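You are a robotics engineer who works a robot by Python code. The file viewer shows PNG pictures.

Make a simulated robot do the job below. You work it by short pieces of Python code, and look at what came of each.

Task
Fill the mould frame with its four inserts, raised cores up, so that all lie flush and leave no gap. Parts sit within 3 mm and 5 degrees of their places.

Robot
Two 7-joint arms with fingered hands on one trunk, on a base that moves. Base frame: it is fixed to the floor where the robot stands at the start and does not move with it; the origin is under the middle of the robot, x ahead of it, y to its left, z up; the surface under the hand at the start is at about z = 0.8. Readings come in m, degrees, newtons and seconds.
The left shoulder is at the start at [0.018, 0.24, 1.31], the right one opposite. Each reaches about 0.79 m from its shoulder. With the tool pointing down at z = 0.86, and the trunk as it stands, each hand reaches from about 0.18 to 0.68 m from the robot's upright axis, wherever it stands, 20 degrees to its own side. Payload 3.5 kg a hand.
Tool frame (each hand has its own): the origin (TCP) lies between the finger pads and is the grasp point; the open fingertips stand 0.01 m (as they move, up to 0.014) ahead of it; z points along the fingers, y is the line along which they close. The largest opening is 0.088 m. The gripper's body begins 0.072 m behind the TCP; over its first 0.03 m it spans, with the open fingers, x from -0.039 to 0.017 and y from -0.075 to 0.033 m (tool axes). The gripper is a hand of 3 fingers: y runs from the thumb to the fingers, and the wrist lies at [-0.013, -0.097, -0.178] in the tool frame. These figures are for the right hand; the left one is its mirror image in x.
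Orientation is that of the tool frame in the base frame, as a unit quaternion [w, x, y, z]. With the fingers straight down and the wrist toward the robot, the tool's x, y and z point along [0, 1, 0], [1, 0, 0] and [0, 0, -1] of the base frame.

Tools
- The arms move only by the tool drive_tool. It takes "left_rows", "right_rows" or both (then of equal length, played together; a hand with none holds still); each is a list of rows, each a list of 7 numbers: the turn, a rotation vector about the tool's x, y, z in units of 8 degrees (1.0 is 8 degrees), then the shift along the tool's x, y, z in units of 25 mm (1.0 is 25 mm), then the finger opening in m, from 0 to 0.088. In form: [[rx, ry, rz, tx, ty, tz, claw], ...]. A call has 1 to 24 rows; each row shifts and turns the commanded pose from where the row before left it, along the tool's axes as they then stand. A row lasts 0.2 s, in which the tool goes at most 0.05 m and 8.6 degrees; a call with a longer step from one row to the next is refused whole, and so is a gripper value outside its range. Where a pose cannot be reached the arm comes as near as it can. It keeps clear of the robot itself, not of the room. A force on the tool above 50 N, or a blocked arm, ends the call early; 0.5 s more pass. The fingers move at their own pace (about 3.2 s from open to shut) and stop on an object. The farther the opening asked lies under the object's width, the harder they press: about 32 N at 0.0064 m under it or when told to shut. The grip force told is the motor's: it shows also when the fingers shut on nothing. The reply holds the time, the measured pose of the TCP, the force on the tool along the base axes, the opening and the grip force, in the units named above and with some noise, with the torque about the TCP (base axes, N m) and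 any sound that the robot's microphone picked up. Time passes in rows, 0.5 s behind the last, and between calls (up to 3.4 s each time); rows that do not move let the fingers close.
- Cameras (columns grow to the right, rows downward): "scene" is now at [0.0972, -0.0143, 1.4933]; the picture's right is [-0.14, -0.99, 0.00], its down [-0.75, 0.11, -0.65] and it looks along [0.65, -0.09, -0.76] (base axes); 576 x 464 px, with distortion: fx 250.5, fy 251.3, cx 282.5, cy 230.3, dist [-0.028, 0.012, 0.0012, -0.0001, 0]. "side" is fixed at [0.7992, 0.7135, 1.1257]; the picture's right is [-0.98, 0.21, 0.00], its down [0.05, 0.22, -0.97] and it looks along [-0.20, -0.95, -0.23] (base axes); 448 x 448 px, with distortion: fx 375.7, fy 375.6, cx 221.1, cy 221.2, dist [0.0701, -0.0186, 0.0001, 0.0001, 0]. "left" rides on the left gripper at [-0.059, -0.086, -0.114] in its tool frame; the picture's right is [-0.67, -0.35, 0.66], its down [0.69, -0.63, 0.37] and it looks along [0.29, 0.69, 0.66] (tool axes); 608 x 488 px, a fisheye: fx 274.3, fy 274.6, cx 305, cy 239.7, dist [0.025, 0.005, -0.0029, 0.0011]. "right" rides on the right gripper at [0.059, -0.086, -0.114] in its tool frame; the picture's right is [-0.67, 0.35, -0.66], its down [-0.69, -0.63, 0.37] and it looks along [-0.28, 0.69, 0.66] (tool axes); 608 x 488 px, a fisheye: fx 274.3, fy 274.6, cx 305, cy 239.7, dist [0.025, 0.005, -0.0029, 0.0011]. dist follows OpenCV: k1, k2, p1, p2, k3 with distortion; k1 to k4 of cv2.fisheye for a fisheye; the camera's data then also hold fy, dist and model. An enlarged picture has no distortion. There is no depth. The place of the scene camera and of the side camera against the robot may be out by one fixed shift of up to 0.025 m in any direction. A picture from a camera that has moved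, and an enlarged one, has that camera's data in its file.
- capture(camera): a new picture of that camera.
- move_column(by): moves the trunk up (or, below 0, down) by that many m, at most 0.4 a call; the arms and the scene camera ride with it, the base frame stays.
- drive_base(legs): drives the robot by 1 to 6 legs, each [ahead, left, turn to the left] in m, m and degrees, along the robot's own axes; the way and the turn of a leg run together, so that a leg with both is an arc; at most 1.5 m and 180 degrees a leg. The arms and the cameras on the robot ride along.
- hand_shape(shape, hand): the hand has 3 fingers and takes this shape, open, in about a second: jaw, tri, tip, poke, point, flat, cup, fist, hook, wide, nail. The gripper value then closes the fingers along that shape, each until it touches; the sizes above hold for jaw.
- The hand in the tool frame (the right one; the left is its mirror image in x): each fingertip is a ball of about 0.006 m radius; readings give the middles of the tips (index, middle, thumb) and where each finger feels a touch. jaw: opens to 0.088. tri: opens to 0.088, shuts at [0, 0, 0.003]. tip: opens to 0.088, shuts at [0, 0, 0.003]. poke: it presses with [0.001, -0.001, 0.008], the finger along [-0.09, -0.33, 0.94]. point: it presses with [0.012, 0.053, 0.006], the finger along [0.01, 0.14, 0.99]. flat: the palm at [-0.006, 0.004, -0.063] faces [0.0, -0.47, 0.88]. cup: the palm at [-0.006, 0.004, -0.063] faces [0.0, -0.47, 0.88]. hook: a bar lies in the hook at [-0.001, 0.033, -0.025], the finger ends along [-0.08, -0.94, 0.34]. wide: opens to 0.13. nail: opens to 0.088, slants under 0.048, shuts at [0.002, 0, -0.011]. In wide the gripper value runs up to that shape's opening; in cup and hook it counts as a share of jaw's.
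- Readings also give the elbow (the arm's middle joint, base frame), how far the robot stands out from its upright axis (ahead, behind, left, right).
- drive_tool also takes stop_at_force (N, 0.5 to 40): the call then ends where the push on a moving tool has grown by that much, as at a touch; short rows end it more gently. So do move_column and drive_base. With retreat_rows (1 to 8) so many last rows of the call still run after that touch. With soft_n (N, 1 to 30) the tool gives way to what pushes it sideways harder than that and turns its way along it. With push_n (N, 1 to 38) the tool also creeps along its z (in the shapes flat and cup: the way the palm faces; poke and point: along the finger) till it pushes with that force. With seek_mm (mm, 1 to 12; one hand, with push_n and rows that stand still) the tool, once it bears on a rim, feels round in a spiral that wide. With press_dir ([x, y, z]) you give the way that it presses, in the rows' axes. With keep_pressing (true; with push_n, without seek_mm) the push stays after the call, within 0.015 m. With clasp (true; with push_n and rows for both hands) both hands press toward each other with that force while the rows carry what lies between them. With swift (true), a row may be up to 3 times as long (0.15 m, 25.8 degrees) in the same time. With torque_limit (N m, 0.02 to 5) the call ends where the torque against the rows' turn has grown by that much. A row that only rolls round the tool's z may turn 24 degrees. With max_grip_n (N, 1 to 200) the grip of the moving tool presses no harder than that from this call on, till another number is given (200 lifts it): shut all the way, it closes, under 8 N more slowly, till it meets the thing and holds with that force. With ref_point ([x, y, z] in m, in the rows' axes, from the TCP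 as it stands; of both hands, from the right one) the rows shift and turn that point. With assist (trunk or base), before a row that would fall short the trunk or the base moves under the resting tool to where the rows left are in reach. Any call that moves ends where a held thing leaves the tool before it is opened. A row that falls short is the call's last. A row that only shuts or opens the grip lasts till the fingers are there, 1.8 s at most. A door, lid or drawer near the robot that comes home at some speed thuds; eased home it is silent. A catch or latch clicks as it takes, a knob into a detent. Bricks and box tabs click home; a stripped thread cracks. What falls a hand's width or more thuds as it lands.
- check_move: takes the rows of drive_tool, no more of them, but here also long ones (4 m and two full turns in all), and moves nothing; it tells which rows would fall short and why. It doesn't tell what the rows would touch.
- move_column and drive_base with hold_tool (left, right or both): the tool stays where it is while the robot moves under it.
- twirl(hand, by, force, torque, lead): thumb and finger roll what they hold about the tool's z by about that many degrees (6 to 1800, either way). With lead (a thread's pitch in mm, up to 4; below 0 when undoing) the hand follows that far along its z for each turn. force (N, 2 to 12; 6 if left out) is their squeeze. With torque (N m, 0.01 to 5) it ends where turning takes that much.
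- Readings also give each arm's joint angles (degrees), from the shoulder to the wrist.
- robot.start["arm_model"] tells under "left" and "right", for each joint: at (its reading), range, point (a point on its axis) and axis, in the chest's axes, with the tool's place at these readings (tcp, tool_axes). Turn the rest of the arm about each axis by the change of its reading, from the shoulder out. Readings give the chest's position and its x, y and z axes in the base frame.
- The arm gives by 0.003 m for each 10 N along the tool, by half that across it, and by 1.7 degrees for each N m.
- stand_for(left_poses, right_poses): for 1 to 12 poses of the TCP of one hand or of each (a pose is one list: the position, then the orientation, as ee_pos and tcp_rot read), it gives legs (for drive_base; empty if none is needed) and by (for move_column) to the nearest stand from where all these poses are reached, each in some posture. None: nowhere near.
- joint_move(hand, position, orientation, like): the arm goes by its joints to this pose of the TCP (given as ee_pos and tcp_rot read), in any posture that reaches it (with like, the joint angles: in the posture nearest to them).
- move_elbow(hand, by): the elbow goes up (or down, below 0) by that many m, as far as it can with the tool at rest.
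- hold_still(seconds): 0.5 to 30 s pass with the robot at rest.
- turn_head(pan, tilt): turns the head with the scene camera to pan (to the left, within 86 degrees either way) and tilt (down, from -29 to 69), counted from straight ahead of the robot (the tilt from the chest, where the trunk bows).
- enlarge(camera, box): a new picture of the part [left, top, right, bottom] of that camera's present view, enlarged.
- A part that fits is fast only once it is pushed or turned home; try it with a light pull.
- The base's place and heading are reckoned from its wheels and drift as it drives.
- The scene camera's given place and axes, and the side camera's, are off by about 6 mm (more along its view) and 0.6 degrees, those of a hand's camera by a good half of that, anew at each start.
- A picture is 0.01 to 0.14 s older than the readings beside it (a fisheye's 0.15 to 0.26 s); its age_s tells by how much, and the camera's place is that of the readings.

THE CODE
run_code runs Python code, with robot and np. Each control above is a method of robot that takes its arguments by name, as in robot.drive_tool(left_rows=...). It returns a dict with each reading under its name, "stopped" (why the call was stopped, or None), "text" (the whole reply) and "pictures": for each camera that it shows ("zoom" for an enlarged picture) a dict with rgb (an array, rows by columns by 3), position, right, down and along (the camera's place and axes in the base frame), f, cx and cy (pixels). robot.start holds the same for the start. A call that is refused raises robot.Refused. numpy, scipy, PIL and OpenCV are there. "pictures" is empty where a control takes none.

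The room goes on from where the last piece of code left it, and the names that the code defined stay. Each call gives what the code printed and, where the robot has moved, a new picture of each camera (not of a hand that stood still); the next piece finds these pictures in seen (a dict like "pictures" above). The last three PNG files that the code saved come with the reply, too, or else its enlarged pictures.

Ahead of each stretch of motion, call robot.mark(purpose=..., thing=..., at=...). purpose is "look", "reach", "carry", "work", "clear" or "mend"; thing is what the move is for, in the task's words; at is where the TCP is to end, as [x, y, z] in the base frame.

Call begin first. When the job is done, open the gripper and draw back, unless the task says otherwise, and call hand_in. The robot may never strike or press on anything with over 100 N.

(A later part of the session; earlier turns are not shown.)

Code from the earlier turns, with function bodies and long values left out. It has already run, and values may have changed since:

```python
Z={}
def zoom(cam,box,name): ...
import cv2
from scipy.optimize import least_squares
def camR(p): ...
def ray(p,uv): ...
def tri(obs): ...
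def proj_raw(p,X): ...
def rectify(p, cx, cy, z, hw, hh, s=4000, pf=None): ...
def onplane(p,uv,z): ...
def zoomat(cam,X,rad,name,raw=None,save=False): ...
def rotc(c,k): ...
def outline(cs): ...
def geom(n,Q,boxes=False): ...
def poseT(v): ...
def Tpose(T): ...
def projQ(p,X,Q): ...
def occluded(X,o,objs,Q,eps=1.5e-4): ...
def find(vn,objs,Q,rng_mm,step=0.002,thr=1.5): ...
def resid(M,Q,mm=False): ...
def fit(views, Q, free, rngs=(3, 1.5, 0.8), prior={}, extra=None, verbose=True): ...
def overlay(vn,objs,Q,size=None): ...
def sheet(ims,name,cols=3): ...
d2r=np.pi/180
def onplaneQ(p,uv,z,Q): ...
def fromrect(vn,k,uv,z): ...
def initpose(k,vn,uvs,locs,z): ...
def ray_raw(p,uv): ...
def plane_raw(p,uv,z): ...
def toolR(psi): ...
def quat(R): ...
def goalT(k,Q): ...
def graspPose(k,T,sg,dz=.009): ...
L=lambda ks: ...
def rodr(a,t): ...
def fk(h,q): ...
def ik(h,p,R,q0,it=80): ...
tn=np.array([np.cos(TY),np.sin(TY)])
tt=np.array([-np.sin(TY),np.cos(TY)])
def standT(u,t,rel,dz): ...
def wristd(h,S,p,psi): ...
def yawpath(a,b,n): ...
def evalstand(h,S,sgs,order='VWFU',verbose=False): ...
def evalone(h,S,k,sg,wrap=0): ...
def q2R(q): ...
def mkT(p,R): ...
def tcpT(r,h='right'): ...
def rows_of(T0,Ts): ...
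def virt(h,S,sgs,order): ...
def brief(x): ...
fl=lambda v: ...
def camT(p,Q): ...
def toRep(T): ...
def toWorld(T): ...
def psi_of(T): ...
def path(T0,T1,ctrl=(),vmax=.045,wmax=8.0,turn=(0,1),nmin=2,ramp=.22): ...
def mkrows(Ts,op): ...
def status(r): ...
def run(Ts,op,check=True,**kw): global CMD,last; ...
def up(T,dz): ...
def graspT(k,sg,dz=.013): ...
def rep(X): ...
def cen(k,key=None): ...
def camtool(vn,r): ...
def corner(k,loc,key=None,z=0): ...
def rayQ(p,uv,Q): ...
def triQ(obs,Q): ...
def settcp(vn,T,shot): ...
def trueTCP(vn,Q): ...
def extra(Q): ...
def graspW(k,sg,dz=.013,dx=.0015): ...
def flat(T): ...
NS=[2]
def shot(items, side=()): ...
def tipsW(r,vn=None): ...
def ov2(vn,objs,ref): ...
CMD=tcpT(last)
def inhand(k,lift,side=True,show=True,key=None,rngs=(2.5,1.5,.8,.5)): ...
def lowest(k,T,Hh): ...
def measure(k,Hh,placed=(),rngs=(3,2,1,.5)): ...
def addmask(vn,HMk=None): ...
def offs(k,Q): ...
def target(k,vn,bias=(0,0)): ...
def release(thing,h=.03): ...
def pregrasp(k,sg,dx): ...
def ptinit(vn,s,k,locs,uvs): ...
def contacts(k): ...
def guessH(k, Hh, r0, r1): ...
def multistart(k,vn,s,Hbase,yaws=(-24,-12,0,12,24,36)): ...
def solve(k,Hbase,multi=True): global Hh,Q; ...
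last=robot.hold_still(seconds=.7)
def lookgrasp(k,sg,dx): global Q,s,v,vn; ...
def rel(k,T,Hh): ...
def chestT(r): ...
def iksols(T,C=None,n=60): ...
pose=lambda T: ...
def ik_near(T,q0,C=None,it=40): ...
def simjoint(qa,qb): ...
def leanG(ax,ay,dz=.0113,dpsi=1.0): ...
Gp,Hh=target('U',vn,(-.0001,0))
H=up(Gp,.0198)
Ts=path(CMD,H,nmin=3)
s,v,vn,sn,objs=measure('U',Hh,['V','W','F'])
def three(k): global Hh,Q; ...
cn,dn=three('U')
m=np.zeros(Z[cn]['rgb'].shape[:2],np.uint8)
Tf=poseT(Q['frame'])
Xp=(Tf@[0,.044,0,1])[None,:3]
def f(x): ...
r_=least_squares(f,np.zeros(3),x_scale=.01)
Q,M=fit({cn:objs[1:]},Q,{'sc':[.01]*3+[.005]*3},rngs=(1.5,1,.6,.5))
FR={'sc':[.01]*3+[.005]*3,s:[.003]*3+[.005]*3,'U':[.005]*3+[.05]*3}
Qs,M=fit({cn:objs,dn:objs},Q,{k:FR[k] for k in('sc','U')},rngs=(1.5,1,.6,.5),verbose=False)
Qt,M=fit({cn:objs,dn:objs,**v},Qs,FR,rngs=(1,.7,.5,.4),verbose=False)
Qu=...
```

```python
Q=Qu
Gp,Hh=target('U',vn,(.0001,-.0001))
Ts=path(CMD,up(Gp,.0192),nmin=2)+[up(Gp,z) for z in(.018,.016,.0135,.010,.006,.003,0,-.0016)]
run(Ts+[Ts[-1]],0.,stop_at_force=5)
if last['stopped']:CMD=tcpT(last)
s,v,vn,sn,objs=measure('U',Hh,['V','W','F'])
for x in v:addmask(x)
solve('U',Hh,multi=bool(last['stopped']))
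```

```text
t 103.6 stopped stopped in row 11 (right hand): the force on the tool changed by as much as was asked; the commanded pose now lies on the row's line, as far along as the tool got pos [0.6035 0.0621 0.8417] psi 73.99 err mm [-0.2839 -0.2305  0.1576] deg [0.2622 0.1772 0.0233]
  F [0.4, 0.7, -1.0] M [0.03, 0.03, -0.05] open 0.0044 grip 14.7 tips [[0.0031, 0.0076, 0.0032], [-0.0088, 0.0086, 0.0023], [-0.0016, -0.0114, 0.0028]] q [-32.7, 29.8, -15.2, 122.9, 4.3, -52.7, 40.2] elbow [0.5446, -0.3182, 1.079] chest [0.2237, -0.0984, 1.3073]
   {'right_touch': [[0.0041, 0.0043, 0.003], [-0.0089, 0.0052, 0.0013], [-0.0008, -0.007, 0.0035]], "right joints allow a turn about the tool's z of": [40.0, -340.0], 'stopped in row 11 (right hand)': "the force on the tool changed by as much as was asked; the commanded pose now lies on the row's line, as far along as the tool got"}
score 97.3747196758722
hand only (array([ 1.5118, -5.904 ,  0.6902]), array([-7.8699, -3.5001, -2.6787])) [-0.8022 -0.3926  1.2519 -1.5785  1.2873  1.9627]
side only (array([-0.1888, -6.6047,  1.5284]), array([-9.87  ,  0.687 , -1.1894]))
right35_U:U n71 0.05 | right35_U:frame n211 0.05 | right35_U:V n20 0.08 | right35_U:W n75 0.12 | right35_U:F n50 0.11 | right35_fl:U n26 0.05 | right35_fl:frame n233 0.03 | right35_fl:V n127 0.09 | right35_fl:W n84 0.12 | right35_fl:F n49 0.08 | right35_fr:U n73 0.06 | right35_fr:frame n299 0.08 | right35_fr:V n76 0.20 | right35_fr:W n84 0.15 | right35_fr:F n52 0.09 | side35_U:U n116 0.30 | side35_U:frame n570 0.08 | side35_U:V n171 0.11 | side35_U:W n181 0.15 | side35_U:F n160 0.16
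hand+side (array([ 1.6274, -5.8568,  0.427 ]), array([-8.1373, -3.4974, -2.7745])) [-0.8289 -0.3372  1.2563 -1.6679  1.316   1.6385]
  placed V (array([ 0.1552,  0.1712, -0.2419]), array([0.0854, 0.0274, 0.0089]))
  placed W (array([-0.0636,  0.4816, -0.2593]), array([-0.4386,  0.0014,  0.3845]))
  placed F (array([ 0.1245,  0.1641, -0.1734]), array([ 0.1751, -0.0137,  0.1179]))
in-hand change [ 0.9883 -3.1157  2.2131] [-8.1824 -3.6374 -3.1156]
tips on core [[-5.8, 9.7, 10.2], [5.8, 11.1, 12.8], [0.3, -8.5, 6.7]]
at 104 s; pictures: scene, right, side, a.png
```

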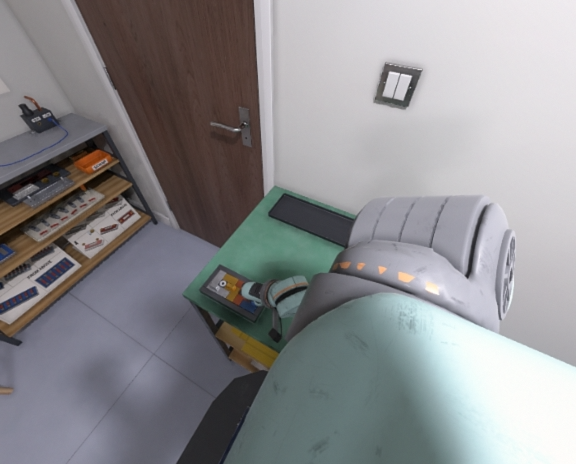

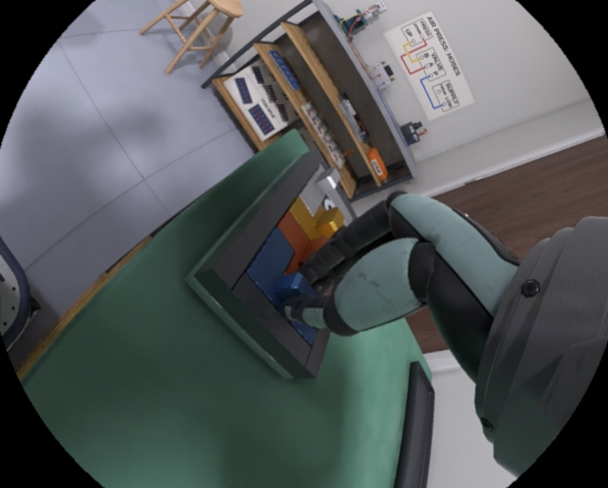

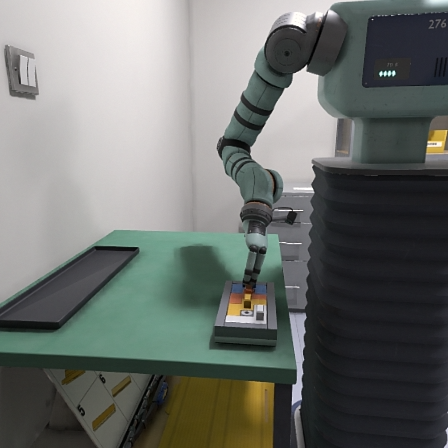

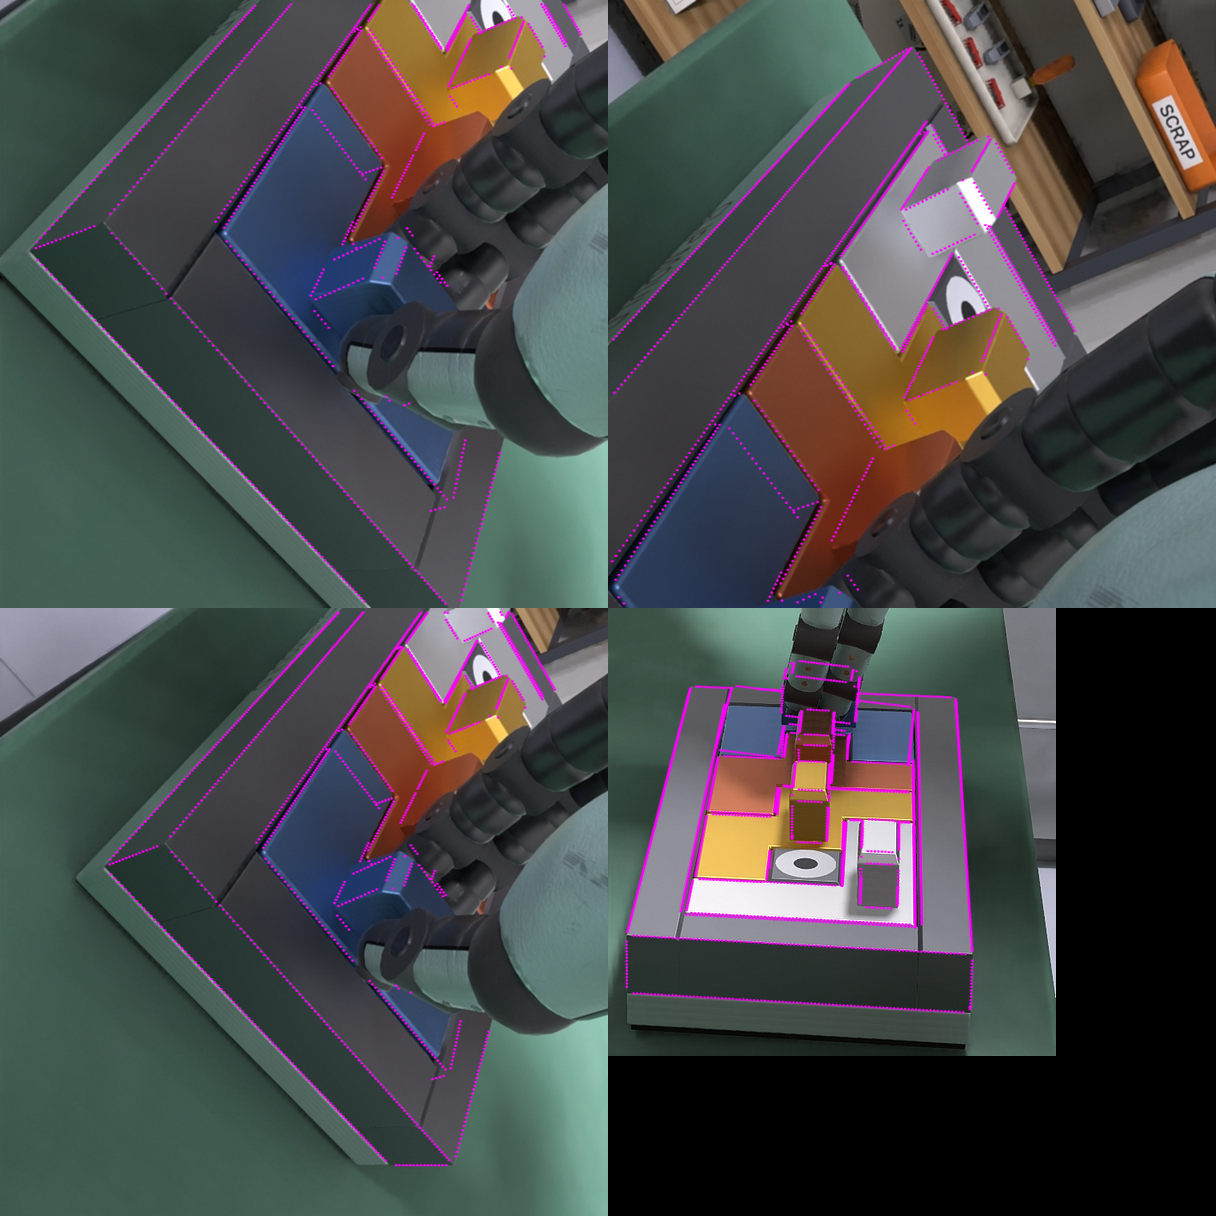

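```python
T=CMD.copy();A=up(T,.02);Eend=mkT([*(.68*tn+.14*tt),.95],toolR(70*d2r))
robot.mark(purpose='clear',thing='blue U insert',at=fl(Eend[:3,3]))
Ts=path(T,Eend,[T[:3,3]+[0,0,.05],T[:3,3]+[0,0,.09],T[:3,3]+[0,0,.11]],vmax=.03,turn=(.2,1),ramp=.3)
run([T]+Ts+[Eend],[.016]+[.016 if x[2,3]<T[2,3]+.018 else .05 for x in Ts]+[.05])
Q['U']=Tpose(goalT('U',Q));allo=[('frame','frame')]+[(k,k) for k in 'VWFU']
zoomat('scene',[0.624,0.124,0.825],[0.085,0.115,0.018],'sceneEnd');Z['sceneEnd']['shot']='sc';zoomat('side',Q['frame'][:3],[.062,.085,.026],'sideEnd')
Q,M=fit({'sceneEnd':allo},Q,{'sc':[.01]*3+[.005]*3},rngs=(3,2,1,.6),verbose=False)
f0=Q['frame'].copy()
Qe,M=fit({'sceneEnd':allo,'sideEnd':allo},Q,{'sc':[.01]*3+[.005]*3,'frame':[.002,.002,0,.01,0,0],**{k:[.003]*3+[.03]*3 for k in'VWFU'}},rngs=(1,.7,.5))
for k in 'VWFU':print(k,offs(k,Qe))
print('frame moved',(Qe['frame']-f0)*1000)
sheet([cv2.resize(Z[x]['rgb'],None,fx=1.6,fy=1.6,interpolation=cv2.INTER_CUBIC) for x in('sceneEnd','sideEnd')],'a.png',2)
```

```text
t 107.7 stopped None pos [ 0.6904 -0.0732  0.9502] psi 70.42 err mm [0.1547 1.3747 0.2   ] deg [0.1527 0.2059 0.4157]
  F [-0.5, 0.6, 0.4] M [-0.01, -0.01, 0.01] open 0.0495 grip 0.0 tips [[0.005, 0.0307, 0.0026], [-0.0098, 0.0316, 0.0029], [-0.0002, -0.0319, 0.0019]] q [-66.3, 55.0, 18.8, 133.0, 50.0, -33.0, 25.6] elbow [0.5999, -0.4127, 1.2663] chest [0.2245, -0.1009, 1.3088]
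   {"right joints allow a turn about the tool's z of": [50.0, 0.0]}
sceneEnd:frame n627 0.10 | sceneEnd:V n189 0.10 | sceneEnd:W n169 0.20 | sceneEnd:F n178 0.16 | sceneEnd:U n183 0.09 | sideEnd:frame n580 0.07 | sideEnd:V n171 0.09 | sideEnd:W n176 0.12 | sideEnd:F n165 0.12 | sideEnd:U n172 0.11
V (array([ 0.1948,  0.1268, -0.2946]), array([ 0.0693,  0.0387, -0.0736]))
W (array([-0.0729,  0.5826, -0.2358]), array([-0.3265, -0.0909,  0.5934]))
F (array([ 0.0931,  0.2819, -0.0856]), array([0.4237, 0.3566, 0.2   ]))
U (array([ 0.1222, -0.1649, -0.4169]), array([-0.5993,  0.001 ,  0.5022]))
frame moved [-0.0598  0.0574  0.      0.0041  0.      0.    ]
at 108 s; pictures: scene, right, side, a.png
```

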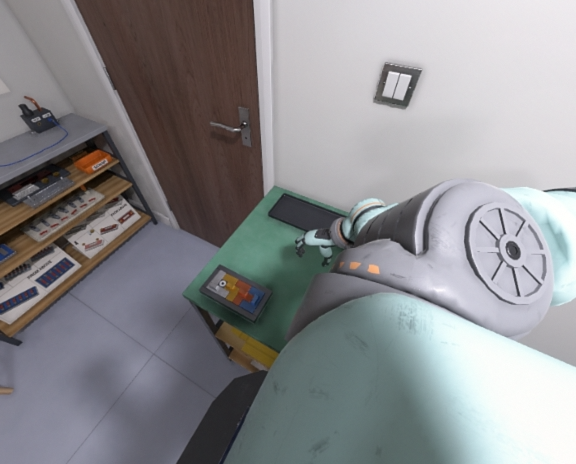

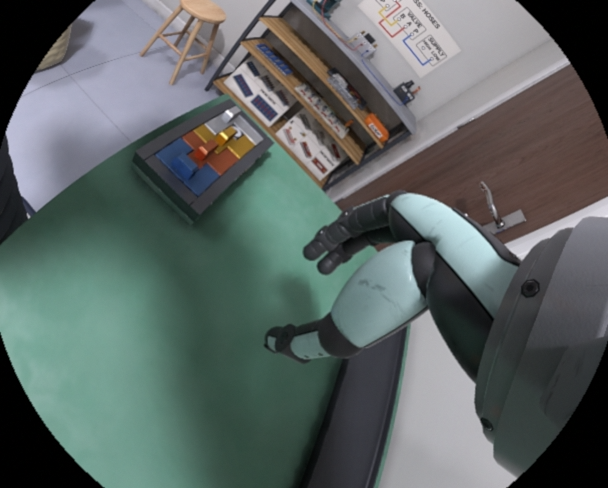

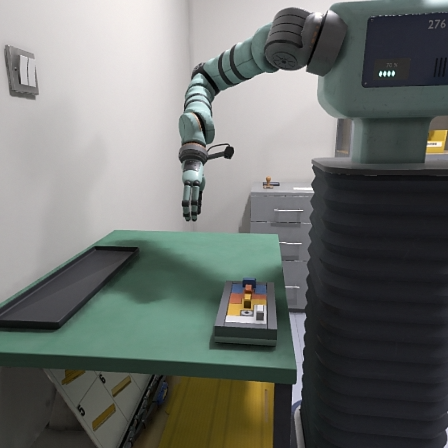

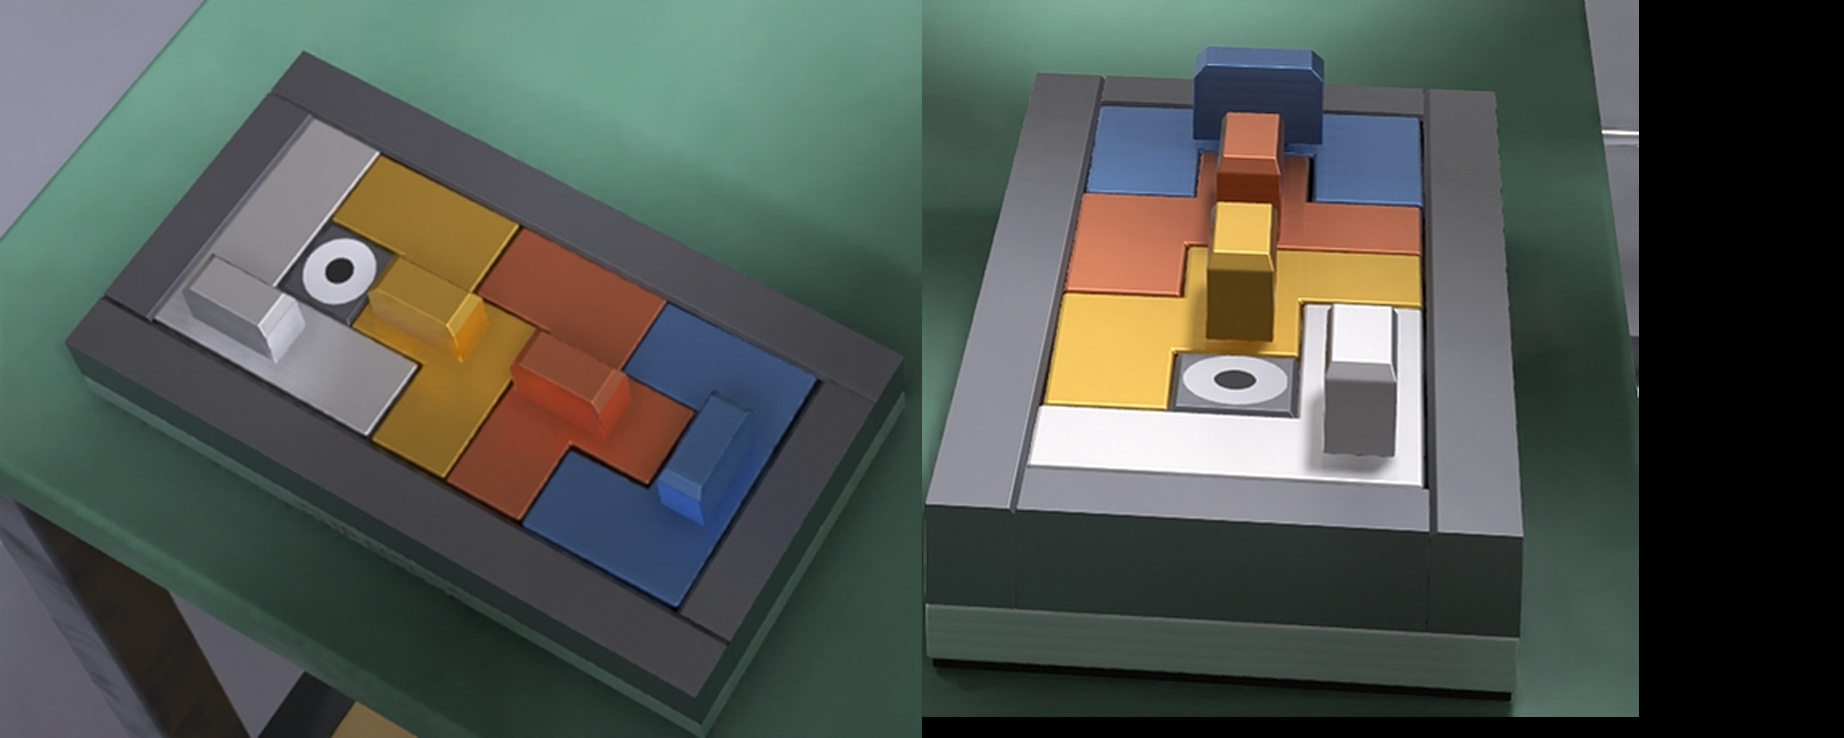

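Request:
hand_in()

```text
Handed in.
```

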